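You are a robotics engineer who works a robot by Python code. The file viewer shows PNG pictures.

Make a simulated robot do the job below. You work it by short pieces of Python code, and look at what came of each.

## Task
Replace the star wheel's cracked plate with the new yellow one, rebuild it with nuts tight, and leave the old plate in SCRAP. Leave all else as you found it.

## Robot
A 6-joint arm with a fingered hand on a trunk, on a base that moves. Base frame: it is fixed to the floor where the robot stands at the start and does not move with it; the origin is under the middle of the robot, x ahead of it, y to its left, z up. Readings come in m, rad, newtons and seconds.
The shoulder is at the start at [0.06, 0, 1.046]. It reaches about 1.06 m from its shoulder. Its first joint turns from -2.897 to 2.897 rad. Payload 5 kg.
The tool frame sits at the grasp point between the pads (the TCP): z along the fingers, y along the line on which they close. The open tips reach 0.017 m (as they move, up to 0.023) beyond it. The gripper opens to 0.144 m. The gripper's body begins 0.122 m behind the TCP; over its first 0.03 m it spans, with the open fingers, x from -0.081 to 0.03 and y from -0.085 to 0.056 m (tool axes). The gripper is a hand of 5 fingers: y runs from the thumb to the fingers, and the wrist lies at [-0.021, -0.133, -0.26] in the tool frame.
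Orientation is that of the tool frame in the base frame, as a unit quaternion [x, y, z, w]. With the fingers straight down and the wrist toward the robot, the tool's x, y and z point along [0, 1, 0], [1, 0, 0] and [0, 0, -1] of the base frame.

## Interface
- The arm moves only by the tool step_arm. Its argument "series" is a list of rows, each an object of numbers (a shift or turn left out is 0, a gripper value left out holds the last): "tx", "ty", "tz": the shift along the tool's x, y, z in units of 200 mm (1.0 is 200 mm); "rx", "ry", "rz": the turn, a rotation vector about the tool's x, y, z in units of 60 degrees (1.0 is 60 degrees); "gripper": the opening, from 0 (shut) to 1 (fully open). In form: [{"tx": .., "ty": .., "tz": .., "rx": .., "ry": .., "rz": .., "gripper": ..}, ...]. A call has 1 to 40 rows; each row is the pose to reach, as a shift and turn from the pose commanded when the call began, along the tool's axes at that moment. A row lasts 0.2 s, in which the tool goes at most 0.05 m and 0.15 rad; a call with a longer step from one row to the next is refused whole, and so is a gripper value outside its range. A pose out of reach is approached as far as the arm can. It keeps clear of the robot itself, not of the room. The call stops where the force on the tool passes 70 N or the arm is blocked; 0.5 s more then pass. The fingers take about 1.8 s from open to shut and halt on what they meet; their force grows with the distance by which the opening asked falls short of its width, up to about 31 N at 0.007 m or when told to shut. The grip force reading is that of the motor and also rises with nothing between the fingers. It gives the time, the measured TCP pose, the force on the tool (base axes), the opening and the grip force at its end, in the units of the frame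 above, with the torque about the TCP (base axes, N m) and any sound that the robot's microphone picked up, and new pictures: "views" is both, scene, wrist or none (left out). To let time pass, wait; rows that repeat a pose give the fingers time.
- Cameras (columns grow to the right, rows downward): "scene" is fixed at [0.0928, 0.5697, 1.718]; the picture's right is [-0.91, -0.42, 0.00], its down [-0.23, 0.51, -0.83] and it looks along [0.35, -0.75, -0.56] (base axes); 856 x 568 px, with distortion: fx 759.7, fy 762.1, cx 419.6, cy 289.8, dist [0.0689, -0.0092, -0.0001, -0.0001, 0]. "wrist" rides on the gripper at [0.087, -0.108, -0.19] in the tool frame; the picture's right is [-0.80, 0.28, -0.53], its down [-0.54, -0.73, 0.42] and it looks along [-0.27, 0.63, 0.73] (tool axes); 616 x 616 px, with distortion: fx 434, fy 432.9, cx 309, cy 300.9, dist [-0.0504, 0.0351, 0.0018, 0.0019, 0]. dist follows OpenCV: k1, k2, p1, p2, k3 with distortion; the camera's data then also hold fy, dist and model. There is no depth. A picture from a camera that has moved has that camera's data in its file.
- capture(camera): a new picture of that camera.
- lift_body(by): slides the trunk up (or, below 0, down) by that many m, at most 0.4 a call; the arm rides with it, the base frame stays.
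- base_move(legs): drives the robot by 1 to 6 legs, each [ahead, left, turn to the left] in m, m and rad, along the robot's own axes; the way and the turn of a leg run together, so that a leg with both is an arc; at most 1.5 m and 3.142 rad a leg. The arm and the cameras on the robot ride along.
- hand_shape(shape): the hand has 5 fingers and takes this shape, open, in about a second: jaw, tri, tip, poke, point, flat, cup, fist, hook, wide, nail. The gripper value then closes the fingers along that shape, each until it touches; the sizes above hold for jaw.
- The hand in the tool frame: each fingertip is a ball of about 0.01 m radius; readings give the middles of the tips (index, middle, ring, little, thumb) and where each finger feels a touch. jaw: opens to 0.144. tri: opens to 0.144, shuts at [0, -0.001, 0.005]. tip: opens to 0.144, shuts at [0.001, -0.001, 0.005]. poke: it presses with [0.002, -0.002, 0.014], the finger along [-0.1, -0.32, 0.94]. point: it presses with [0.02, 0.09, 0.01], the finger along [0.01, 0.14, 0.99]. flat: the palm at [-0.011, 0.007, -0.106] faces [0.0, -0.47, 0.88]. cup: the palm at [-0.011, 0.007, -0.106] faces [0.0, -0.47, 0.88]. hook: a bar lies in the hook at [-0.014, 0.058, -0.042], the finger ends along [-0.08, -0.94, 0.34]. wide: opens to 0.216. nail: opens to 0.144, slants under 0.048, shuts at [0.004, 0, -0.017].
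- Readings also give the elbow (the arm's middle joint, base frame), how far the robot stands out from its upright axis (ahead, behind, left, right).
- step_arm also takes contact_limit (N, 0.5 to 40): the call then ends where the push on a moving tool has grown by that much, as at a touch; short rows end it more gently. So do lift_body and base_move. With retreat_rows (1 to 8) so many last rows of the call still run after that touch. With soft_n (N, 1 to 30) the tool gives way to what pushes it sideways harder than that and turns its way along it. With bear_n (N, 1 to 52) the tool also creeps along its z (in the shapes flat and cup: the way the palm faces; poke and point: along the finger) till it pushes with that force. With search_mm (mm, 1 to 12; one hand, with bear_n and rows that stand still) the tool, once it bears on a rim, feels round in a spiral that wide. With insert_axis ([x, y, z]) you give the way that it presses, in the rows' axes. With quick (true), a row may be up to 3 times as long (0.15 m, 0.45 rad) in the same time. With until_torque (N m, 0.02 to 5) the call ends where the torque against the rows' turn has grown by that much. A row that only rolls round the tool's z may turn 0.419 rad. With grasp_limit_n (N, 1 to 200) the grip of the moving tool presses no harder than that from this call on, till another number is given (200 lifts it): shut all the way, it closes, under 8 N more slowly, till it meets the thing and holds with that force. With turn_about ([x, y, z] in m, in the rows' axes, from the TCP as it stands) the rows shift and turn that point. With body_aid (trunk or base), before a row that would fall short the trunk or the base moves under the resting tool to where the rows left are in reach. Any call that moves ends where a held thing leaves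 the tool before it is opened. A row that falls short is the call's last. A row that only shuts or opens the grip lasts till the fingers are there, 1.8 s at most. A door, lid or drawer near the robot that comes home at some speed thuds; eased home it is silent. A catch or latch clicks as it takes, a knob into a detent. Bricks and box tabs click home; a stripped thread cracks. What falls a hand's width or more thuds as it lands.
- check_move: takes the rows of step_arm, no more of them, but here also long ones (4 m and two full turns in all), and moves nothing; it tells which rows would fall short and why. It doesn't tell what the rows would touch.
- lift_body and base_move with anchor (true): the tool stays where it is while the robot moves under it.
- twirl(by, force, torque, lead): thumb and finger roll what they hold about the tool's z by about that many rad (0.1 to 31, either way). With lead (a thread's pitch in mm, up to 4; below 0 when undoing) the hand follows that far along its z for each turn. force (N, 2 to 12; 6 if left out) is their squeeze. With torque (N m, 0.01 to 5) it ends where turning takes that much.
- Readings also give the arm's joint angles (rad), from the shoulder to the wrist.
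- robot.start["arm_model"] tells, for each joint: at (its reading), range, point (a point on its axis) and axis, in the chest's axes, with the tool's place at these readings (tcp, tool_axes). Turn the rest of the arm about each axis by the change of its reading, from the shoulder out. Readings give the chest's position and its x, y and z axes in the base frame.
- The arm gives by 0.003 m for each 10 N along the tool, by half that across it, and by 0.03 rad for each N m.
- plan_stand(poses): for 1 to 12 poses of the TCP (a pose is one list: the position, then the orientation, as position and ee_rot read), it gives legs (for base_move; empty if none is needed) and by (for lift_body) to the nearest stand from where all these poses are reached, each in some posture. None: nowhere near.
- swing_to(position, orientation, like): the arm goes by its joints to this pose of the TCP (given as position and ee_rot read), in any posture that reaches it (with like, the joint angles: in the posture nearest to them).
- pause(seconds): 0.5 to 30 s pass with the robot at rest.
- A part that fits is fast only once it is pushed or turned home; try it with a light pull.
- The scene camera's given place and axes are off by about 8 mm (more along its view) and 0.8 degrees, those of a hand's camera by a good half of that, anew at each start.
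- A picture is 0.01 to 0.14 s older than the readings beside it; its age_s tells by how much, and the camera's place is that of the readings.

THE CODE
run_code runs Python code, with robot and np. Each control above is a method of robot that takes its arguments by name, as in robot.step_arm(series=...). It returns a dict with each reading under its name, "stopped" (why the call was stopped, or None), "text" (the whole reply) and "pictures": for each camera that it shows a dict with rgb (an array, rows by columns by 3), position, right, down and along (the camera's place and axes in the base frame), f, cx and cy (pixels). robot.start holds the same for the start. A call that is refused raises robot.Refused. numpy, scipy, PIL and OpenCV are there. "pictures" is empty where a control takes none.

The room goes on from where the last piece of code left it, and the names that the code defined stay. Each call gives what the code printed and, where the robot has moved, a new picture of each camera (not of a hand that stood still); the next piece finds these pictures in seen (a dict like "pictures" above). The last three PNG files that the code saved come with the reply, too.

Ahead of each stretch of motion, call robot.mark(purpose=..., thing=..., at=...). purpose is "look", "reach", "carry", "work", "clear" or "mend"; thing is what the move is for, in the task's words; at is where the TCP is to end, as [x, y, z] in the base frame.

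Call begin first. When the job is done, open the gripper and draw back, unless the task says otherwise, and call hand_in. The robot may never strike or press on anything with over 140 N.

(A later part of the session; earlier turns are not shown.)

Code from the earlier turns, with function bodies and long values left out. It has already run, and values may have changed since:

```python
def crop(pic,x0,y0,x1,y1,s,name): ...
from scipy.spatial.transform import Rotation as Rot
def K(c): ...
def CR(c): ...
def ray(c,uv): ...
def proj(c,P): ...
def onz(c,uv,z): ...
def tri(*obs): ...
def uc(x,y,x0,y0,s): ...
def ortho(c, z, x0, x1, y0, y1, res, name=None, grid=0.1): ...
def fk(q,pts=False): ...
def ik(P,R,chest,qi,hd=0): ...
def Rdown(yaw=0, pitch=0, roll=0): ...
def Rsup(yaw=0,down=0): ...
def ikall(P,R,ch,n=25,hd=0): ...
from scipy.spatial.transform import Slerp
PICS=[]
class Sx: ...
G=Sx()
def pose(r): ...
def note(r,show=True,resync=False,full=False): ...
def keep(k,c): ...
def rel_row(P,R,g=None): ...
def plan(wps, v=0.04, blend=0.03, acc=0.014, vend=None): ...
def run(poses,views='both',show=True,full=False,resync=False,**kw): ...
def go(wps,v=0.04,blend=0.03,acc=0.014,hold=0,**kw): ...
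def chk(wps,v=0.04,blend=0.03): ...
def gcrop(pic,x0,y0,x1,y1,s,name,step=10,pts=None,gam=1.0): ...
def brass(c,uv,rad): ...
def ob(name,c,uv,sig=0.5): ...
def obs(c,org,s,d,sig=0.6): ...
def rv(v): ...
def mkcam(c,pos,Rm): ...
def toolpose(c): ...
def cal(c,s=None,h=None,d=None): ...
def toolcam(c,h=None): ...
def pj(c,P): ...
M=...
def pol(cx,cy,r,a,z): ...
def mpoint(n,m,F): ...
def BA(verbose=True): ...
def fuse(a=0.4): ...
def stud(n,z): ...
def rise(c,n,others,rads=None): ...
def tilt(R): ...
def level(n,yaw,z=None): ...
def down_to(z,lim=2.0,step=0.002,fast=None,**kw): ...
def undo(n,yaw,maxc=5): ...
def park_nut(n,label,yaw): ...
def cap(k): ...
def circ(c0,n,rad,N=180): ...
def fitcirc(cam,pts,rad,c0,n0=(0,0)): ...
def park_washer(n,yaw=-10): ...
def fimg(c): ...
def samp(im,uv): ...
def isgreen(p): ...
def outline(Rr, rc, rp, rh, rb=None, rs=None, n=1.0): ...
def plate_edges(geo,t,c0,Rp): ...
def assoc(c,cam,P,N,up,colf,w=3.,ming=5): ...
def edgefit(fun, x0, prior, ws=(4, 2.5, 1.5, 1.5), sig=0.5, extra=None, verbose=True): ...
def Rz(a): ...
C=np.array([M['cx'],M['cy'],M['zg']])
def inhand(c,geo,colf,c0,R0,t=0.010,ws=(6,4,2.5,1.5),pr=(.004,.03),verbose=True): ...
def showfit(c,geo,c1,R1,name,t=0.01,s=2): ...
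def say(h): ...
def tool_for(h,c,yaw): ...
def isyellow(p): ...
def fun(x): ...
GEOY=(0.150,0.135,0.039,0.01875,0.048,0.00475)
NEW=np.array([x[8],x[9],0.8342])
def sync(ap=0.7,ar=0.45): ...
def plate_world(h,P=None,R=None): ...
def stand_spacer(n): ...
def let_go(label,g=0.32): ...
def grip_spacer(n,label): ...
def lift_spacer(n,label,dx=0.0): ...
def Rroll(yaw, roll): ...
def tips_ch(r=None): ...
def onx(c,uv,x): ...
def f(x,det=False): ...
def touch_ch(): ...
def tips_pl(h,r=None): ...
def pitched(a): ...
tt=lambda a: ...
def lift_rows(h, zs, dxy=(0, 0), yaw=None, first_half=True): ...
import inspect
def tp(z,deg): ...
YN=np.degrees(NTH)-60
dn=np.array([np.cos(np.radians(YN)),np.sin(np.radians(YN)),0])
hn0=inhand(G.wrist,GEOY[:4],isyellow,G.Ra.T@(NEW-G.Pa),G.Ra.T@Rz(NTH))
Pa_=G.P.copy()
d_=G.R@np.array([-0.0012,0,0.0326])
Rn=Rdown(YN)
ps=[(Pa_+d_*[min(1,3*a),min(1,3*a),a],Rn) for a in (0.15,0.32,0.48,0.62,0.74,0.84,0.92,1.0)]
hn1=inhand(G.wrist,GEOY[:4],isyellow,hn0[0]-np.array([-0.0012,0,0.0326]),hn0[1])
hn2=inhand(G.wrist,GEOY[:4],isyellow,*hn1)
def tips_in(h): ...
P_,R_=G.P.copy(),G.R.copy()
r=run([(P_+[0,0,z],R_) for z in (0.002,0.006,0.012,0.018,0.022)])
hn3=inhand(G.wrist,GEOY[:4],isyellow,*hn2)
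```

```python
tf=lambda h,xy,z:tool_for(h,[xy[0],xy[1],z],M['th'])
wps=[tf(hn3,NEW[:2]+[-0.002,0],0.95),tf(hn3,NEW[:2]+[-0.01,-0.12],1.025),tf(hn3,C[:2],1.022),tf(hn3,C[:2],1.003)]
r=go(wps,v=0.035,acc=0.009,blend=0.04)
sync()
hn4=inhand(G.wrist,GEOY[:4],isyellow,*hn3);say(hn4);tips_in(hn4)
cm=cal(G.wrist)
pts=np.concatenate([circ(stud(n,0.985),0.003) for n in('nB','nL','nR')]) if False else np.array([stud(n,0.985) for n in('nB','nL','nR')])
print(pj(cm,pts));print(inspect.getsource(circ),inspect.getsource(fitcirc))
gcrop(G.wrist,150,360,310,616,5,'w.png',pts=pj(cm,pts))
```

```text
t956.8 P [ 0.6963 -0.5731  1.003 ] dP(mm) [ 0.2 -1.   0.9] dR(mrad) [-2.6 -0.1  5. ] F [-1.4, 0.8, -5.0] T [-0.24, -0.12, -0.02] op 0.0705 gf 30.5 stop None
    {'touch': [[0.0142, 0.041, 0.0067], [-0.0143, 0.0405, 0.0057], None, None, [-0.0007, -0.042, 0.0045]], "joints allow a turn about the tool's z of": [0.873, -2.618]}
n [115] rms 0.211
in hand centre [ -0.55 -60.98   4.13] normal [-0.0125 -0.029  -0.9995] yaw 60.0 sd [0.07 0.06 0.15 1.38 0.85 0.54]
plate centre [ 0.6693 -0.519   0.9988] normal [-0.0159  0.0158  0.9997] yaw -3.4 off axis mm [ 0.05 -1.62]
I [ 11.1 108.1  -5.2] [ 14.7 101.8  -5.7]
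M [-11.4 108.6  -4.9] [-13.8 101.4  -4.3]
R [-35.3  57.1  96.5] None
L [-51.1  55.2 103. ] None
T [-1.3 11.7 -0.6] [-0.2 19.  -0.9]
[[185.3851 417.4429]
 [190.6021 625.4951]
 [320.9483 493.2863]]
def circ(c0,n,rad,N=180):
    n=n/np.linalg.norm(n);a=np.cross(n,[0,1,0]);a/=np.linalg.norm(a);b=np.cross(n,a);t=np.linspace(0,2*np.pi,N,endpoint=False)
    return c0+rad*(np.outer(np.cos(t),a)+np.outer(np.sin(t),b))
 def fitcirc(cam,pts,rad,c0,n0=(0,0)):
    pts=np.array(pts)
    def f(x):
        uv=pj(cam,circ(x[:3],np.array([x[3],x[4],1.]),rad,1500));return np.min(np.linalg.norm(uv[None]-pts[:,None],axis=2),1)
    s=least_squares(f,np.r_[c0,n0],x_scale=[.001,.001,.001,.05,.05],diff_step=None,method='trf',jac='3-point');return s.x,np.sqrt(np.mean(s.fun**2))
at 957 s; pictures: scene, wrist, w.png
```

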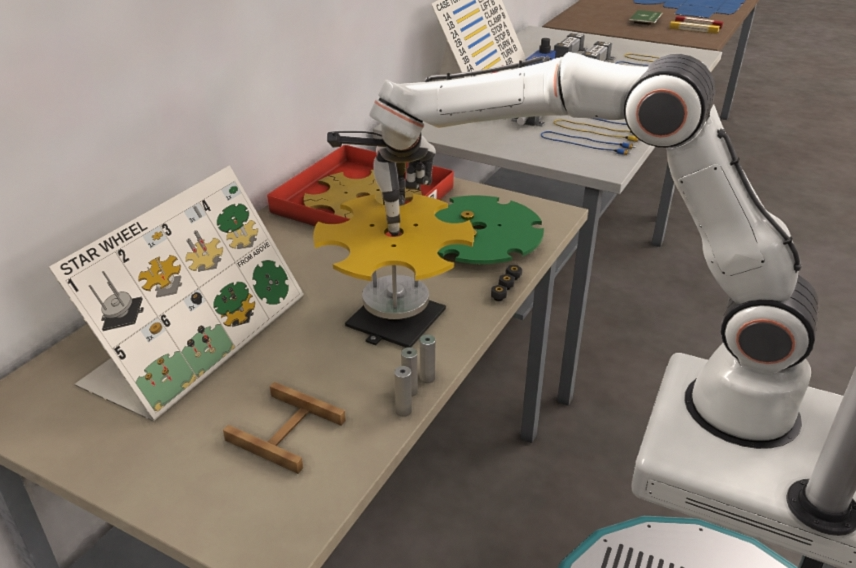

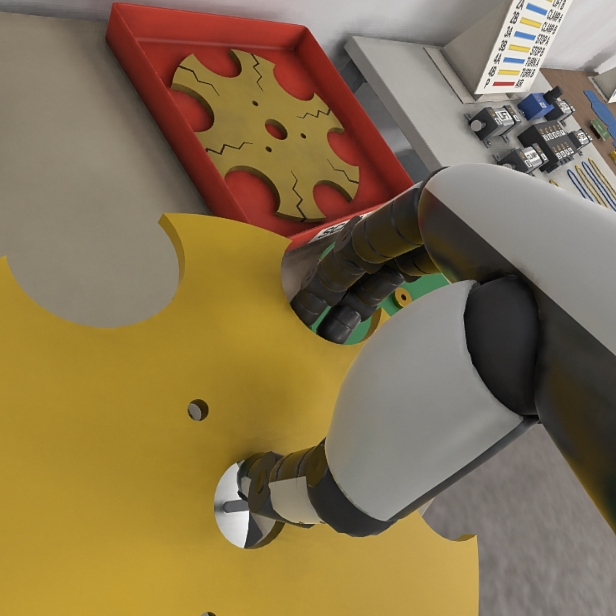

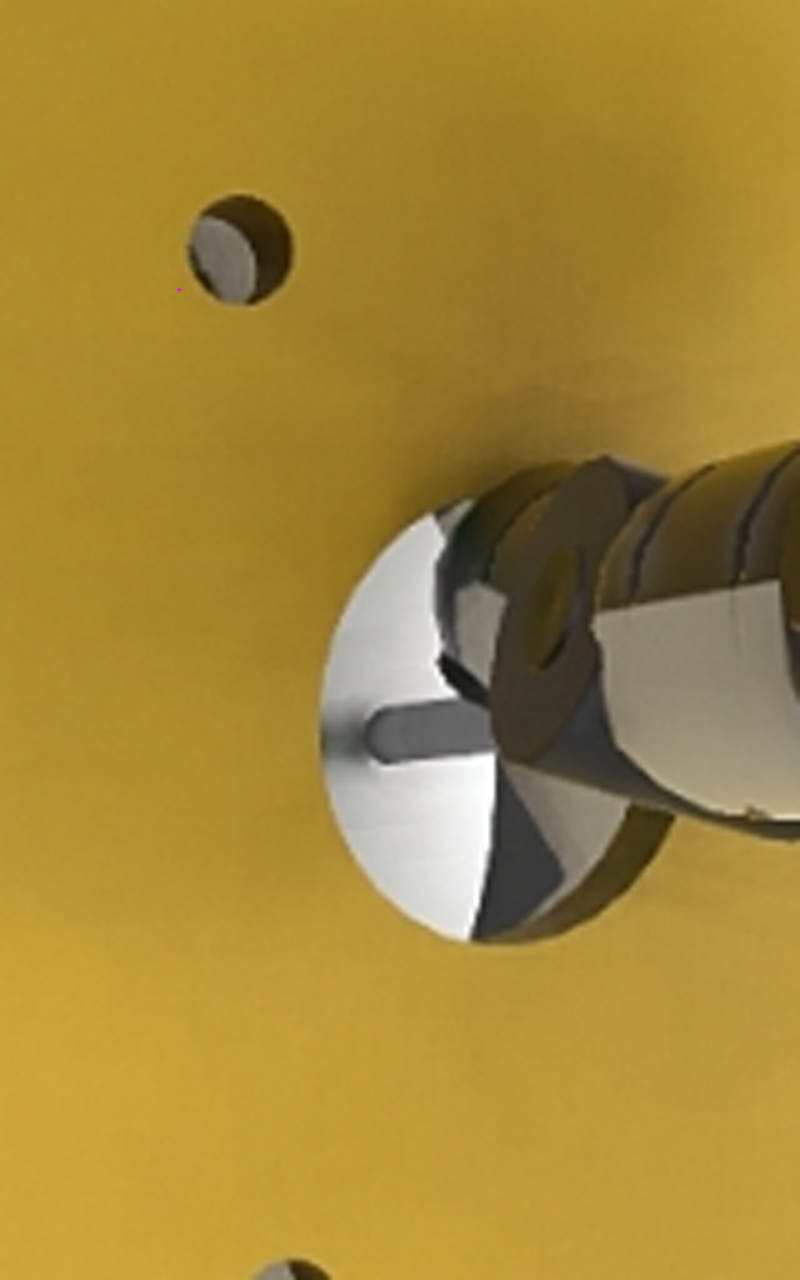

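```python
robot.mark(purpose='mend',thing='new yellow plate slipping in the grip',at=[float(v) for v in tf(hn4,C[:2]+[0,-0.0045],0.9948)[0]])
r=run([tf(hn4,C[:2]+[0,-0.0045],0.9985),tf(hn4,C[:2]+[0,-0.0045],0.9948)])
sync()
```

```text
t957.6 P [ 0.698  -0.5749  0.9975] dP(mm) [1.4 1.6 0.4] dR(mrad) [-1.7  0.9 -0.9] F [0.1, -0.2, -4.1] T [-0.26, -0.16, 0.03] op 0.0705 gf 31.0 stop None
    {'touch': [[0.0146, 0.0407, 0.0061], [-0.0146, 0.0409, 0.0068], None, None, [-0.0015, -0.0419, 0.0044]], "joints allow a turn about the tool's z of": [0.873, -2.443]}
at 958 s; pictures: scene, wrist
```

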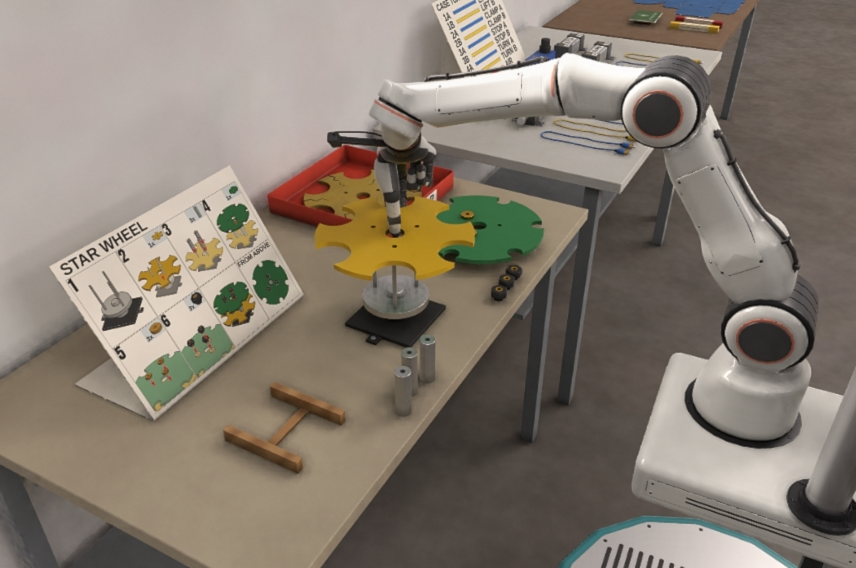

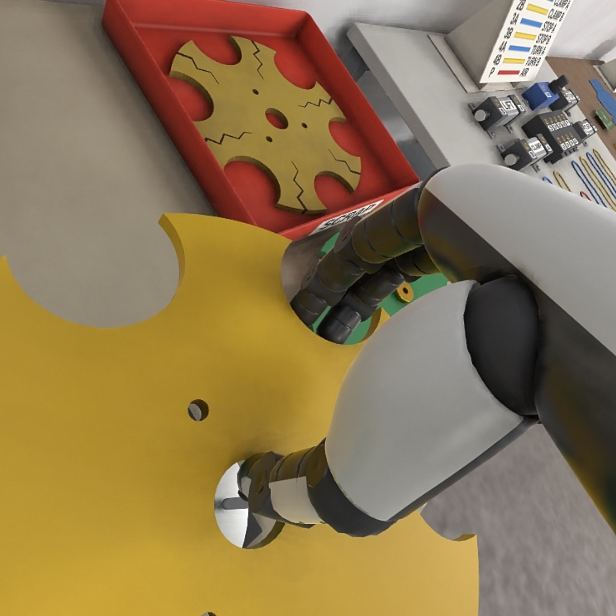

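```python
hn5=inhand(G.wrist,GEOY[:4],isyellow,*hn4);say(hn5);tips_in(hn5)
gcrop(G.wrist,170,385,230,435,16,'w.png',pts=pj(cal(G.wrist),circ(stud('nB',0.985),np.array([0,0,1.]),0.003,24)))
print(G.P,G.Pa)
```

```text
n [118] rms 0.201
in hand centre [ -0.66 -60.96   4.1 ] normal [-0.0136 -0.0286 -0.9995] yaw 60.06 sd [0.07 0.06 0.15 1.38 0.84 0.55]
plate centre [ 0.6704 -0.5213  0.9953] normal [0.0009 0.0012 1.    ] yaw -3.87 off axis mm [ 1.13 -3.89]
I [ 11.2 108.1  -5.1] [ 15.2 101.5  -5.1]
M [-11.3 108.6  -4.9] [-14.  101.7  -5.4]
R [-35.1  57.   96.5] None
L [-50.8  55.1 103.1] None
T [-1.1 11.6 -0.6] [-0.8 19.  -0.8]
[ 0.6975 -0.576   0.9975] [ 0.6979 -0.5758  0.9977]
at 958 s; pictures: w.png
```

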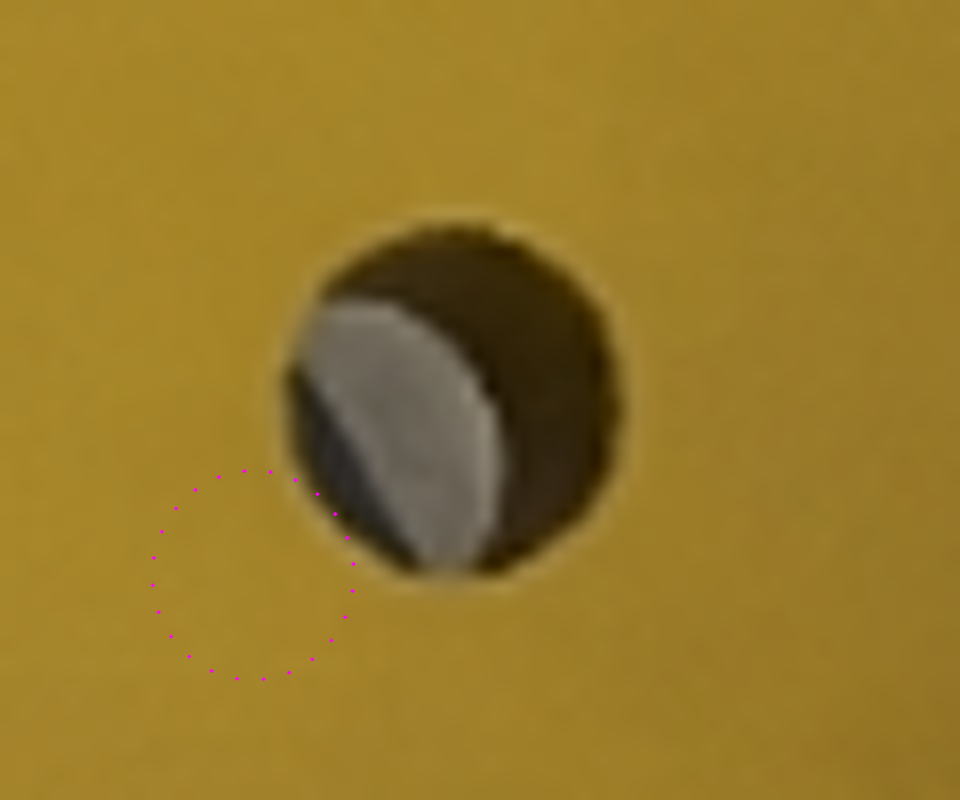

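```python
cw,Rw=plate_world(hn5)
P_,R_=G.P+[0,0,-0.0012],G.R.copy()
r=run([(P_,R_),(P_,R_)],views=None)
if r['ft_force'][2]>-3.0:
    Rg=Rdown(YN)@rv(np.array([-np.radians(1),0,0]));Pg=np.r_[cw[:2]+0.0598*dn[:2],0.995-0.0022]
    sl=Slerp([0,1],Rot.from_matrix([R_,Rg]))
    r=run([(P_,R_,0.52),(P_,R_,0.61)]+[(P_+(Pg-P_)*a,sl(a).as_matrix()) for a in (0.5,1)])
    sync()
    hn6=inhand(G.wrist,GEOY[:4],isyellow,G.Ra.T@(cw-G.Pa),G.Ra.T@Rw);say(hn6);tips_in(hn6)
```

```text
t958.1 P [ 0.6983 -0.5748  0.9971] dP(mm) [0.8 1.2 0.8] dR(mrad) [-0.8  0.2 -1. ] F [0.4, 0.8, -3.4] T [-0.19, -0.09, 0.03] op 0.0705 gf 30.9 stop None
    {'touch': [[0.0139, 0.0415, 0.0065], [-0.0143, 0.0412, 0.0066], None, None, [-0.0006, -0.0422, 0.0036]], "joints allow a turn about the tool's z of": [0.873, -2.443]}
at 958 s; pictures: scene, wrist
```

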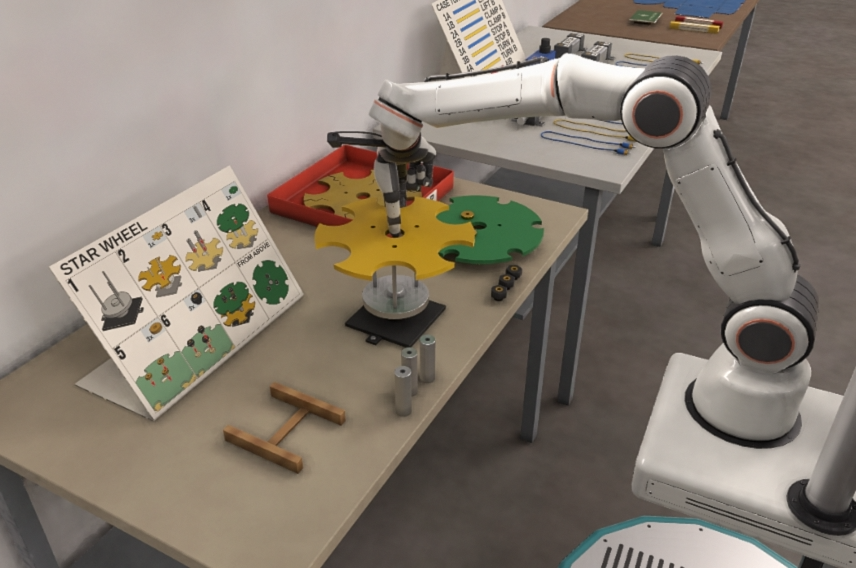

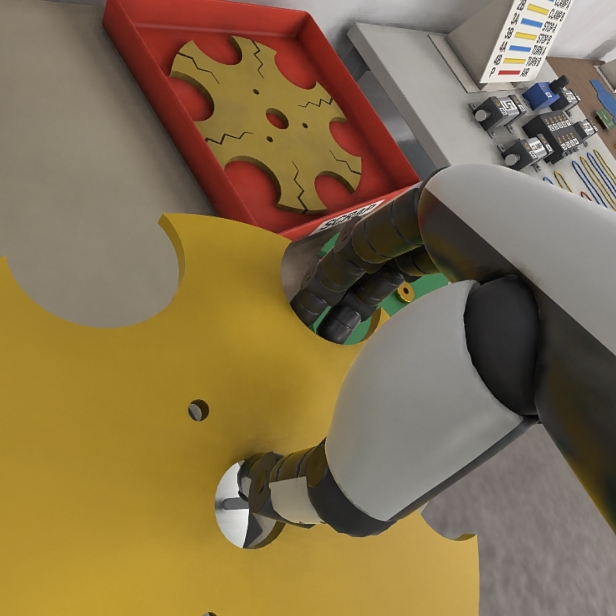

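```python
P_,R_=G.P+[0,0,-0.0012],G.R.copy()
r=run([(P_,R_)],views=None)
if r['ft_force'][2]>-2.6:
    Rg=Rdown(YN)@rv(np.array([-np.radians(1),0,0]));Pg=np.r_[cw[:2]+0.0598*dn[:2],0.995-0.0025]
    sl=Slerp([0,1],Rot.from_matrix([R_,Rg]))
    r=run([(P_,R_,0.52),(P_,R_,0.61)]+[(P_+(Pg-P_)*a,sl(a).as_matrix()) for a in (0.5,1)])
    sync()
    hn6=inhand(G.wrist,GEOY[:4],isyellow,G.Ra.T@(cw-G.Pa),G.Ra.T@Rw);say(hn6);tips_in(hn6)
```

```text
t958.5 P [ 0.6957 -0.5757  0.9973] dP(mm) [-1.8  0.3  2.2] dR(mrad) [-0.8  0.2 -1. ] F [1.5, -1.1, -0.3] T [-0.08, -0.05, -0.04] op 0.0705 gf 31.3 stop None
    {'touch': [[0.0144, 0.041, 0.0065], [-0.0144, 0.0414, 0.0068], None, None, [-0.001, -0.0422, 0.0046]], "joints allow a turn about the tool's z of": [0.873, -2.443]}
t961.3 P [ 0.6933 -0.5737  0.9909] dP(mm) [-3.3  1.3 -1.6] dR(mrad) [-2.9 -0.7  1.6] F [-0.5, -0.6, -0.3] T [-0.02, -0.03, 0.04] op 0.0903 gf 0.0 stop None
    {"joints allow a turn about the tool's z of": [1.047, -2.618]}
n [115] rms 0.207
in hand centre [ -0.21 -58.9   -4.41] normal [-0.0002  0.0186 -0.9998] yaw 60.25 sd [0.07 0.07 0.16 1.32 0.88 0.57]
plate centre [ 0.6687 -0.5211  0.9945] normal [-0.0003  0.0011  1.    ] yaw -3.66 off axis mm [-0.58 -3.68]
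I [ 13.9 113.2  -8.1] None
M [-12.3 112.6  -7.4] None
R [-35.6  48.   75.9] None
L [-50.9  47.   84.7] None
T [ 0.7  3.2 -9.1] None
at 961 s; pictures: scene, wrist
```

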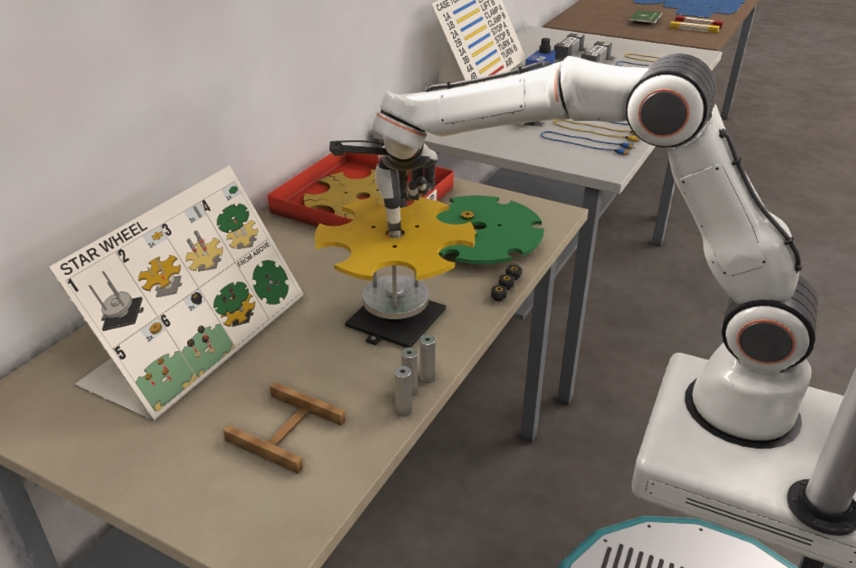

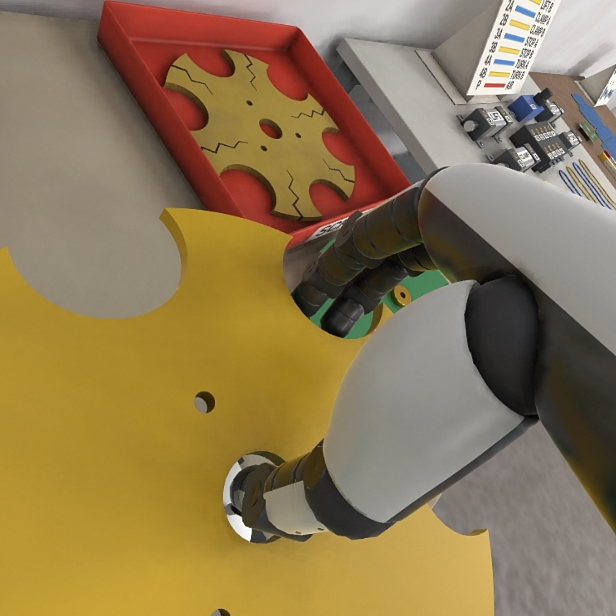

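```python
def scene_plate(geo,colf,c0_,yaw0,pic=None,free=(0,1,5),verbose=True):
    pic=G.scene if pic is None else pic;cam=cal(pic)
    pr=np.full(6,1e-6);
    for i in free: pr[i]=0.004 if i<3 else 0.03
    def fun(x): return [(pic,cam,*plate_edges(geo,0.01,c0_+x[:3],rv(x[3:])@Rz(yaw0)),colf)]
    x,sd=edgefit(fun,np.zeros(6),pr,ws=(3,2,1.5,1.5),verbose=verbose)
    c=c0_+x[:3];print('scene: centre',c,'off mm',np.round((c-C)[:2]*1e3,2),'yaw',np.round(np.degrees(yaw0+x[5]),2),'tilt',np.round(x[3:5],4),'sd',np.round(sd*1e3,2));return c,yaw0+x[5]
for k in range(2):
    cap('scene');scene_plate(GEOY[:4],isyellow,np.array([C[0],C[1]-0.0038,0.995]),M['th'])
# for comparison: the old plate while it was on the studs at 0.976
old=[p for p in PICS if p['cam']=='scene' and abs(p['P'][2]-0.9646)<0.001 and abs(p['P'][0]-0.6112)<0.001]
scene_plate(GEOY[:4],isyellow,np.array([C[0],C[1],0.9755]),M['th'],pic=old[-1])
print(np.degrees(M['th']))
gcrop(G.wrist,175,375,235,425,16,'w.png',pts=pj(cal(G.wrist),circ(stud('nB',0.985),np.array([0,0,1.]),0.003,24)))
gcrop(G.wrist,200,430,320,560,8,'w2.png')
```

```text
n [303] rms 0.227
scene: centre [ 0.6694 -0.5221  0.995 ] off mm [ 0.16 -4.74] yaw -3.7 tilt [-0. -0.] sd [0.14 0.13 0.   0.   0.   1.54]
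n [304] rms 0.228
scene: centre [ 0.6694 -0.5222  0.995 ] off mm [ 0.18 -4.77] yaw -3.69 tilt [-0. -0.] sd [0.14 0.13 0.   0.   0.   1.54]
n [248] rms 0.274
scene: centre [ 0.6685 -0.518   0.9755] off mm [-0.71 -0.56] yaw -4.3 tilt [-0. -0.] sd [0.17 0.15 0.   0.   0.   1.8 ]
-3.9428273031658945
at 961 s; pictures: w.png, w2.png
```

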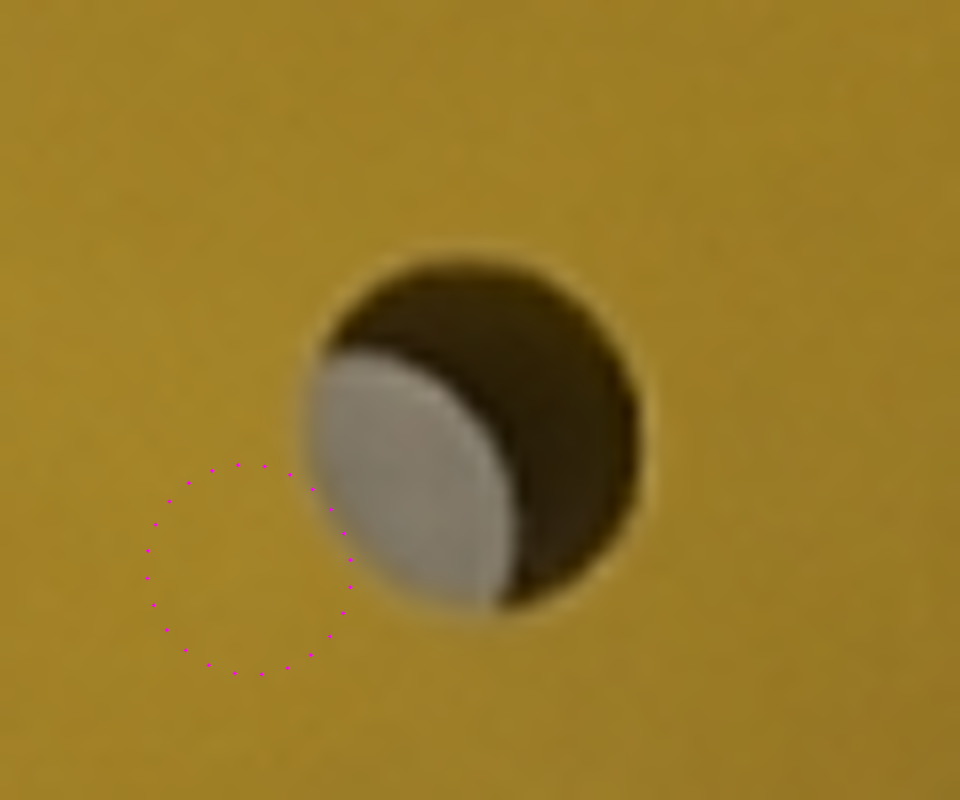

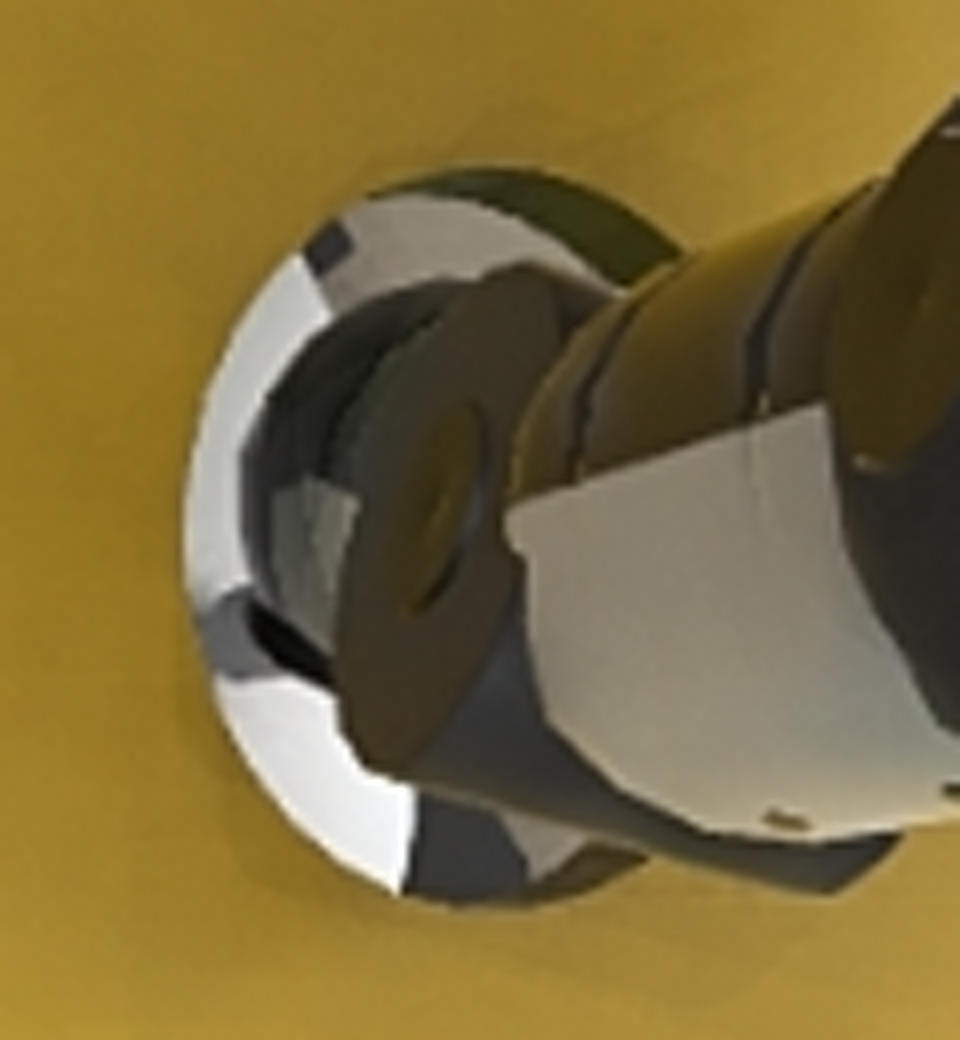

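```python
P_,R_=G.P+0.0015*dn+[0,0,0.0008],G.R.copy()
r=run([(P_,R_,0.57),(P_,R_,0.52),(P_,R_,0.0),(P_,R_),(P_,R_),(P_,R_)])
sync()
hn7=inhand(G.wrist,GEOY[:4],isyellow,*hn6);say(hn7);tips_in(hn7)
cs,ys=scene_plate(GEOY[:4],isyellow,np.array([C[0],C[1]-0.0043,0.995]),M['th'])
```

```text
t963.4 P [ 0.6956 -0.5755  0.9927] dP(mm) [-0.4  0.1  0.3] dR(mrad) [2.  0.4 1.2] F [-0.7, -0.4, 0.9] T [0.04, 0.02, 0.05] op 0.0719 gf 31.1 stop None
    {'mean force': [-0.12, -0.73, 0.12], 'touch': [[0.0139, 0.0413, 0.0063], [-0.0148, 0.0411, 0.0057], None, None, [0.0008, -0.0423, 0.0049]], "joints allow a turn about the tool's z of": [1.047, -2.618]}
n [111] rms 0.197
in hand centre [ -0.42 -60.85  -3.33] normal [-0.0003  0.0177 -0.9998] yaw 60.0 sd [0.07 0.06 0.15 1.29 0.84 0.55]
plate centre [ 0.6689 -0.5212  0.995 ] normal [ 0.0008 -0.0011  1.    ] yaw -3.86 off axis mm [-0.39 -3.81]
I [ 13.4 107.6  -7.7] [ 14.3 102.3  -7.8]
M [-11.6 108.   -6.6] [-14.4 102.1  -7.2]
R [-34.9  51.1  89.8] None
L [-51.8  49.9  98.2] None
T [ 0.4 11.9 -6.6] [ 1.2 18.7 -7.9]
n [307] rms 0.233
scene: centre [ 0.6693 -0.5221  0.995 ] off mm [ 0.08 -4.67] yaw -3.88 tilt [-0. -0.] sd [0.14 0.13 0.   0.   0.   1.52]
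at 963 s; pictures: scene, wrist
```

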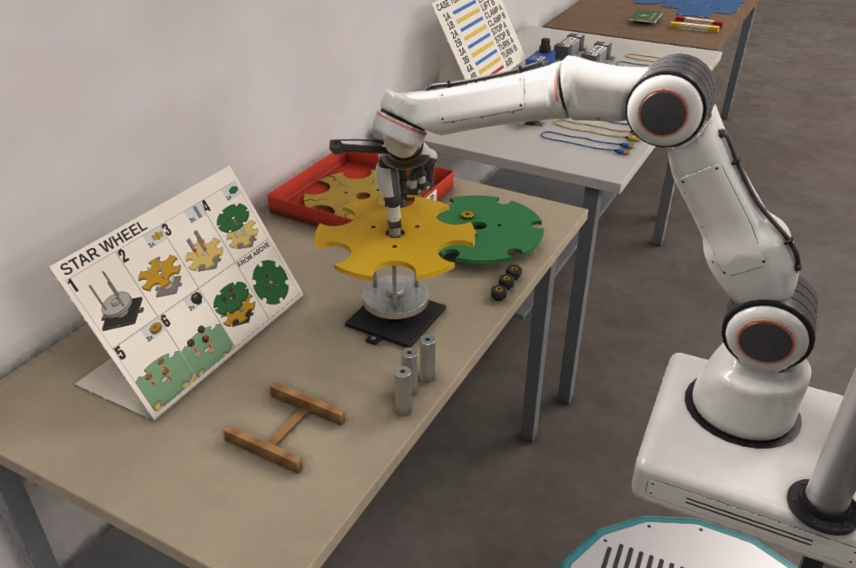

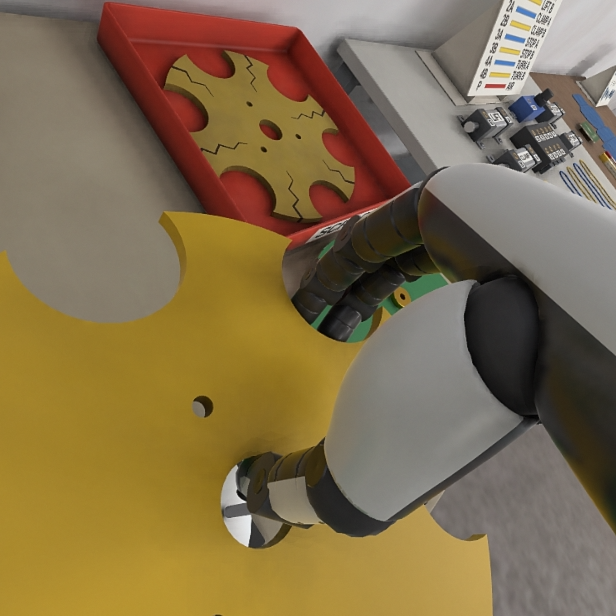

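```python
robot.mark(purpose='carry',thing='new yellow plate onto the studs',at=[float(v) for v in tf(hn7,C[:2],0.886)[0]])
P_,R_=G.P.copy(),G.R.copy()
r=run([(P_+[0,0.001,0.0015],R_),(P_+[-0.0001,0.0042,0.0022],R_)],views=None)
r=down_to(P_[2]-0.014,lim=3.5,step=0.002)
sync()
hn8=inhand(G.wrist,GEOY[:4],isyellow,*hn7);say(hn8);tips_in(hn8)
```

```text
t964.1 P [ 0.6978 -0.5719  0.9924] dP(mm) [ 1.9 -0.4 -2.4] dR(mrad) [-6.1 -3.9 -1.4] F [-0.4, -0.1, -4.1] T [-0.28, -0.13, -0.02] op 0.0715 gf 31.0 stop None
    {'touch': [[0.0145, 0.0418, 0.0056], [-0.015, 0.0406, 0.005], None, None, [0.001, -0.042, 0.0054]], "joints allow a turn about the tool's z of": [1.047, -2.618]}
t966.9 P [ 0.6963 -0.572   0.98  ] dP(mm) [ 0.4 -0.5  1.4] dR(mrad) [-8.1 -4.3 -1.4] F [-0.6, -0.8, -0.6] T [-0.25, -0.15, -0.02] op 0.0713 gf 31.5 stop None
    {'touch': [[0.0139, 0.0404, 0.006], [-0.0148, 0.0406, 0.0049], None, None, [0.0007, -0.0421, 0.0056]], "joints allow a turn about the tool's z of": [1.047, -0.873]}
n [110] rms 0.198
in hand centre [ -0.   -61.11  -2.42] normal [ 0.0023  0.0074 -1.    ] yaw 59.73 sd [0.07 0.07 0.15 1.34 0.86 0.56]
plate centre [ 0.6692 -0.5175  0.9809] normal [-0.0053  0.0188  0.9998] yaw -4.2 off axis mm [-0.09 -0.13]
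I [ 13.  107.8  -7.9] [ 13.9 101.6  -7.6]
M [-12.  108.2  -6.9] [-14.8 101.8  -6.6]
R [-35.4  53.4  91.5] None
L [-52.4  51.2  98.4] None
T [-0.2 11.7 -7. ] [ 0.7 19.1 -7.9]
at 967 s; pictures: scene, wrist
```

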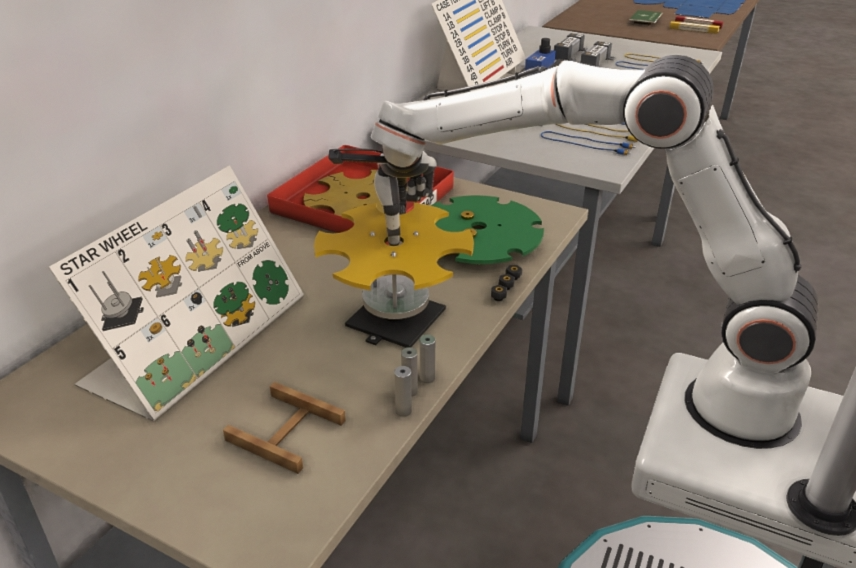

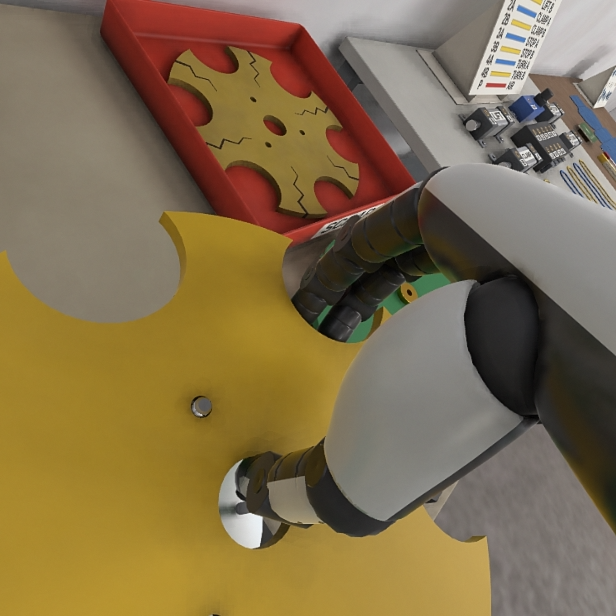

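```python
r=robot.capture(camera='wrist');print(r['text'][:600])
gcrop(G.wrist,175,380,235,430,16,'w.png',pts=pj(cal(G.wrist),circ(stud('nB',0.985),np.array([0,0,1.]),0.003,24)))
gcrop(G.scene,300,170,490,320,6,'s.png')
```

```text
taken
at 967 s; pictures: w.png, s.png
```

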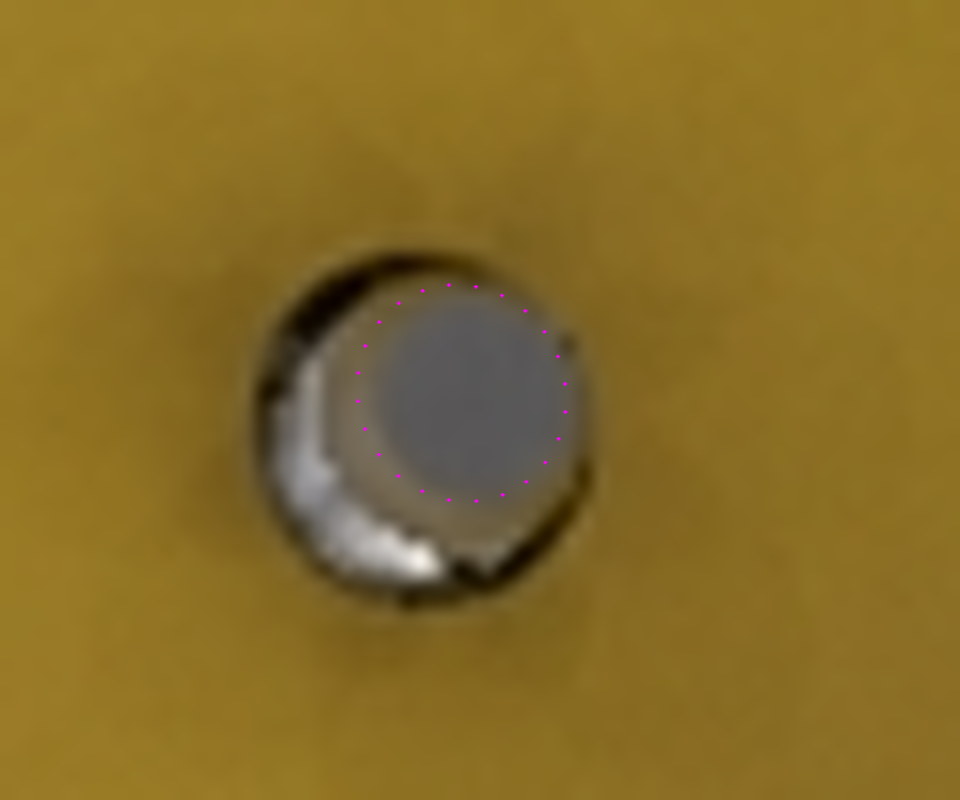

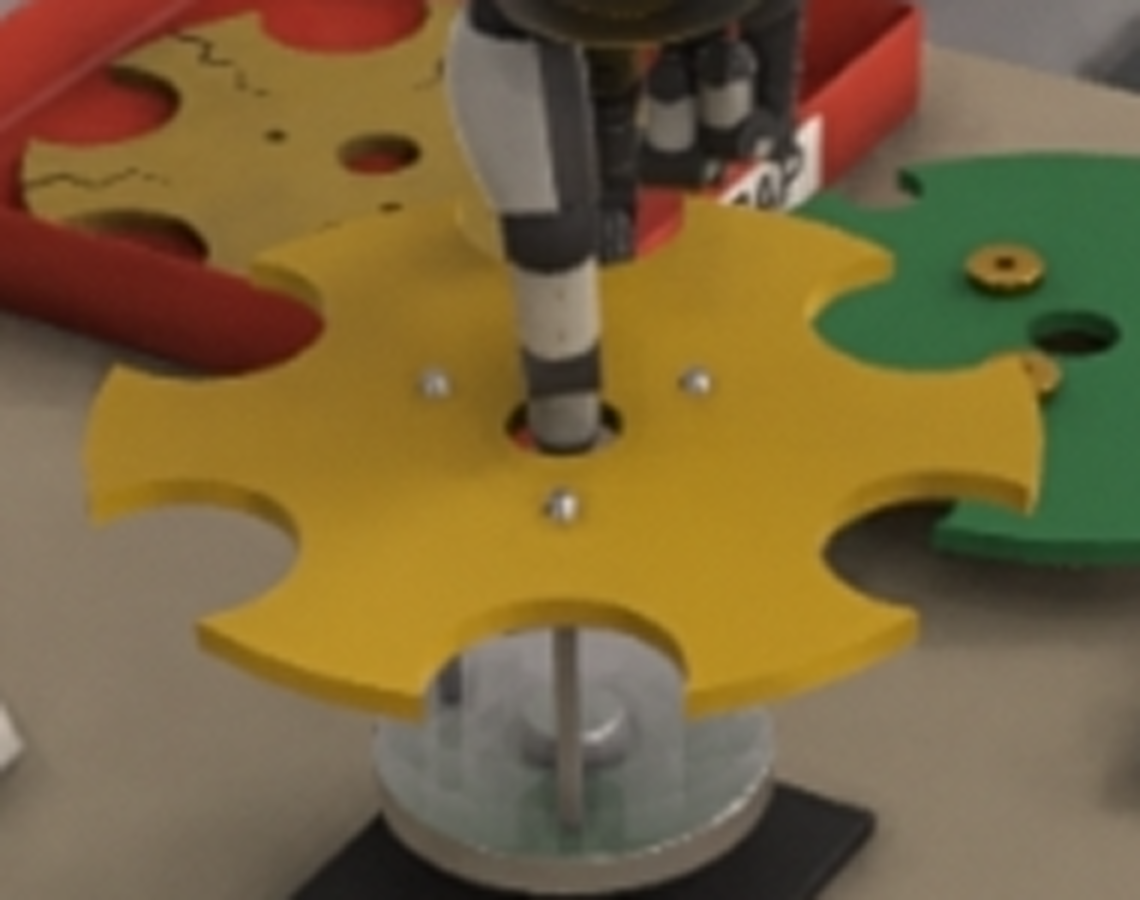

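```python
G.P,G.R=G.Pa.copy(),G.Ra.copy()
zs=[0.977,0.972]+list(np.arange(0.967,0.9149,-0.005))
r=run(lift_rows(hn8,zs),contact_limit=6)
sync()
hn9=inhand(G.wrist,GEOY[:4],isyellow,*hn8);say(hn9);tips_in(hn9)
```

```text
t969.9 P [ 0.6972 -0.5707  0.913 ] dP(mm) [ 0.8  1.5 -2. ] dR(mrad) [ 1.1 -1.9  0.5] F [-0.1, -2.7, -0.2] T [-0.25, -0.11, -0.05] op 0.0709 gf 31.7 stop None
    {'touch': [[0.0146, 0.0392, 0.0063], [-0.0147, 0.0416, 0.0051], None, None, [0.0001, -0.0412, 0.0055]], "joints allow a turn about the tool's z of": [1.222, -0.698]}
n [113] rms 0.235
in hand centre [ -0.55 -61.23  -1.96] normal [-0.0108  0.0015 -0.9999] yaw 60.21 sd [0.07 0.07 0.15 1.35 0.87 0.56]
plate centre [ 0.6696 -0.5168  0.915 ] normal [-0.0154 -0.0028  0.9999] yaw -3.43 off axis mm [0.35 0.62]
I [ 13.5 107.8  -8.2] [ 15.1 100.4  -8.3]
M [-11.5 108.2  -6.9] [-14.2 102.8  -6.8]
R [-33.7  54.1  92.1] None
L [-50.6  51.9  99.3] None
T [ 0.3 11.7 -6.6] [ 0.6 20.  -7.4]
at 970 s; pictures: scene, wrist
```

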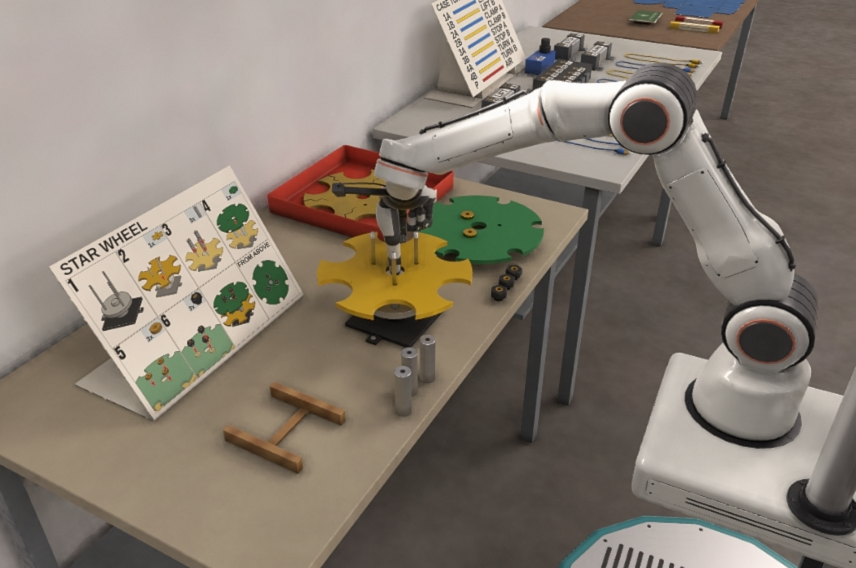

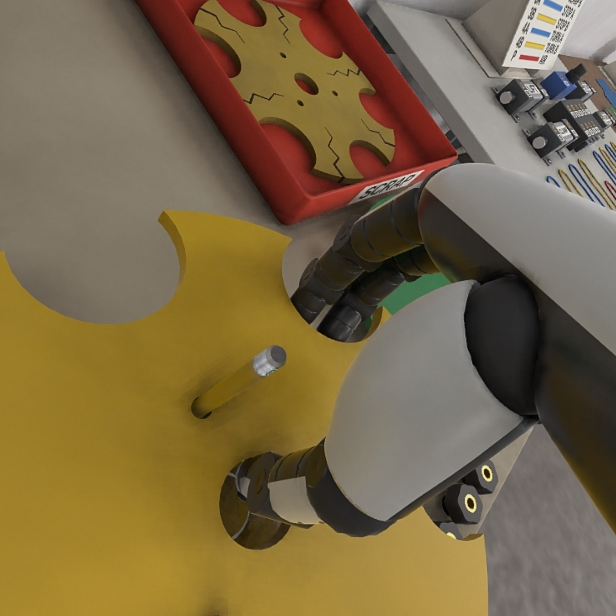

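```python
zs=[0.910,0.905,0.900,0.895,0.891,0.888,0.886,0.884,0.882]
r=run(lift_rows(hn9,zs,dxy=(0,-0.0002)),contact_limit=5)
sync()
hn10=inhand(G.wrist,GEOY[:4],isyellow,*hn9);say(hn10);tips_in(hn10)
```

```text
t972.1 P [ 0.6961 -0.5712  0.8889] dP(mm) [0. 0. 0.] dR(mrad) [0. 0. 0.] F [-0.8, -0.6, 0.1] T [0.0, -0.04, 0.05] op 0.071 gf 31.1 stop stopped in row 8: the force on the tool changed by as much as was asked; the commanded pose now lies on the row's line, as far along as the tool got
    {'touch': [[0.0156, 0.0394, 0.0062], [-0.0147, 0.0407, 0.0063], None, None, [0.0007, -0.0443, 0.0057]], "joints allow a turn about the tool's z of": [1.222, -0.698], 'stopped in row 8': "the force on the tool changed by as much as was asked; the commanded pose now lies on the row's line, as far along as the tool got"}
n [108] rms 0.215
in hand centre [ -0.13 -61.38  -1.8 ] normal [-0.0151  0.0014 -0.9999] yaw 59.89 sd [0.07 0.07 0.16 1.37 0.88 0.57]
plate centre [ 0.6697 -0.517   0.8908] normal [-0.0031 -0.01    0.9999] yaw -4.2 off axis mm [0.4  0.43]
I [ 13.  108.   -8.1] [ 15.6 100.8  -8.1]
M [-12.5 108.1  -7. ] [-14.7 102.1  -7.7]
R [-33.7  54.2  92.4] None
L [-50.6  52.   99.6] None
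T [-0.2 11.9 -6.5] [ 0.7 17.1 -7.5]
at 972 s; pictures: scene, wrist
```

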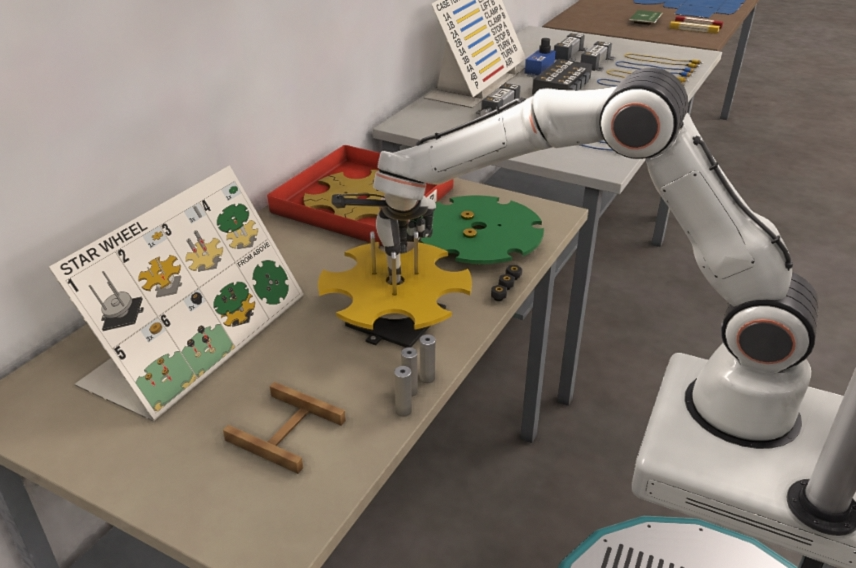

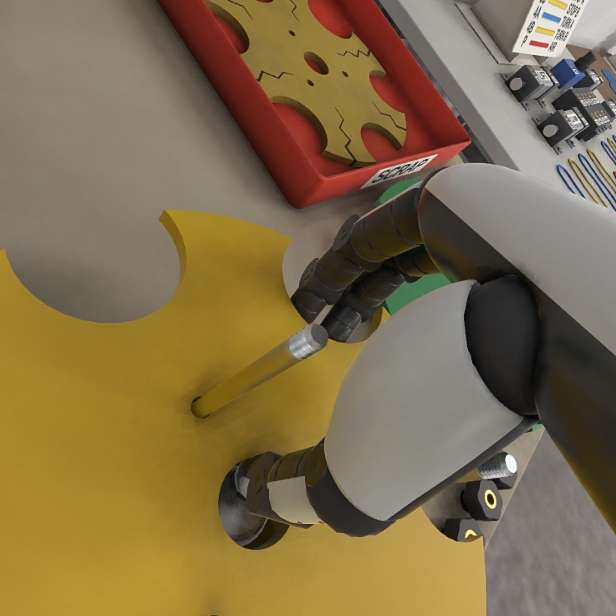

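```python
P_,R_=G.P.copy(),G.R.copy()
r=run([(P_,R_,0.47),(P_,R_,0.51),(P_,R_,0.56),(P_,R_,0.60)])
sync()
hn11=inhand(G.wrist,GEOY[:4],isyellow,G.Ra.T@(np.r_[C[:2],0.8697]-G.Pa),G.Ra.T@Rz(M['th']));say(hn11);tips_in(hn11)
showfit(G.wrist,GEOY,*hn11,'w.png')
print(r['text'][-300:])
```

```text
t974.2 P [ 0.6958 -0.5715  0.888 ] dP(mm) [-0.8  0.6 -0.7] dR(mrad) [ 1.9 -0.7 -2.6] F [0.7, -0.5, 3.0] T [0.16, 0.04, -0.03] op 0.0879 gf 0.0 stop None
    {'mean force': [0.07, -0.48, 0.27], 'touch': [None, None, None, None, [0.0061, -0.0616, 0.017]], "joints allow a turn about the tool's z of": [1.222, -0.698]}
n [110] rms 0.205
in hand centre [ -0.69 -60.93  19.1 ] normal [-0.0068 -0.0046 -1.    ] yaw 59.84 sd [0.07 0.07 0.18 1.52 1.   0.57]
plate centre [ 0.6694 -0.5168  0.8699] normal [ 0.0014 -0.0027  1.    ] yaw -4.32 off axis mm [0.15 0.62]
I [ 12.4 113.6  13. ] None
M [-12.2 113.7  12.6] None
R [-33.4  50.5  97.8] None
L [-50.5  48.8 107.5] None
T [ 0.2  6.1 14.3] [ 6.8 -0.7  2.1]
about the tool's z of: [1.222, -0.698]
trunk travel left (down, up): [-0.455, 0.135]
robot x, y, heading: [-0.0429, -0.456, -0.007]
stands out: [0.798, 0.319, 0.319, 0.319]
chest position: [-0.0397, -0.4533, 1.0463]
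chest axes: [[1.0, -0.0048, -0.0013], [0.0048, 1.0, -0.0003], [0.0013, 0.0003, 1.0]]
at 974 s; pictures: scene, wrist, w.png
```

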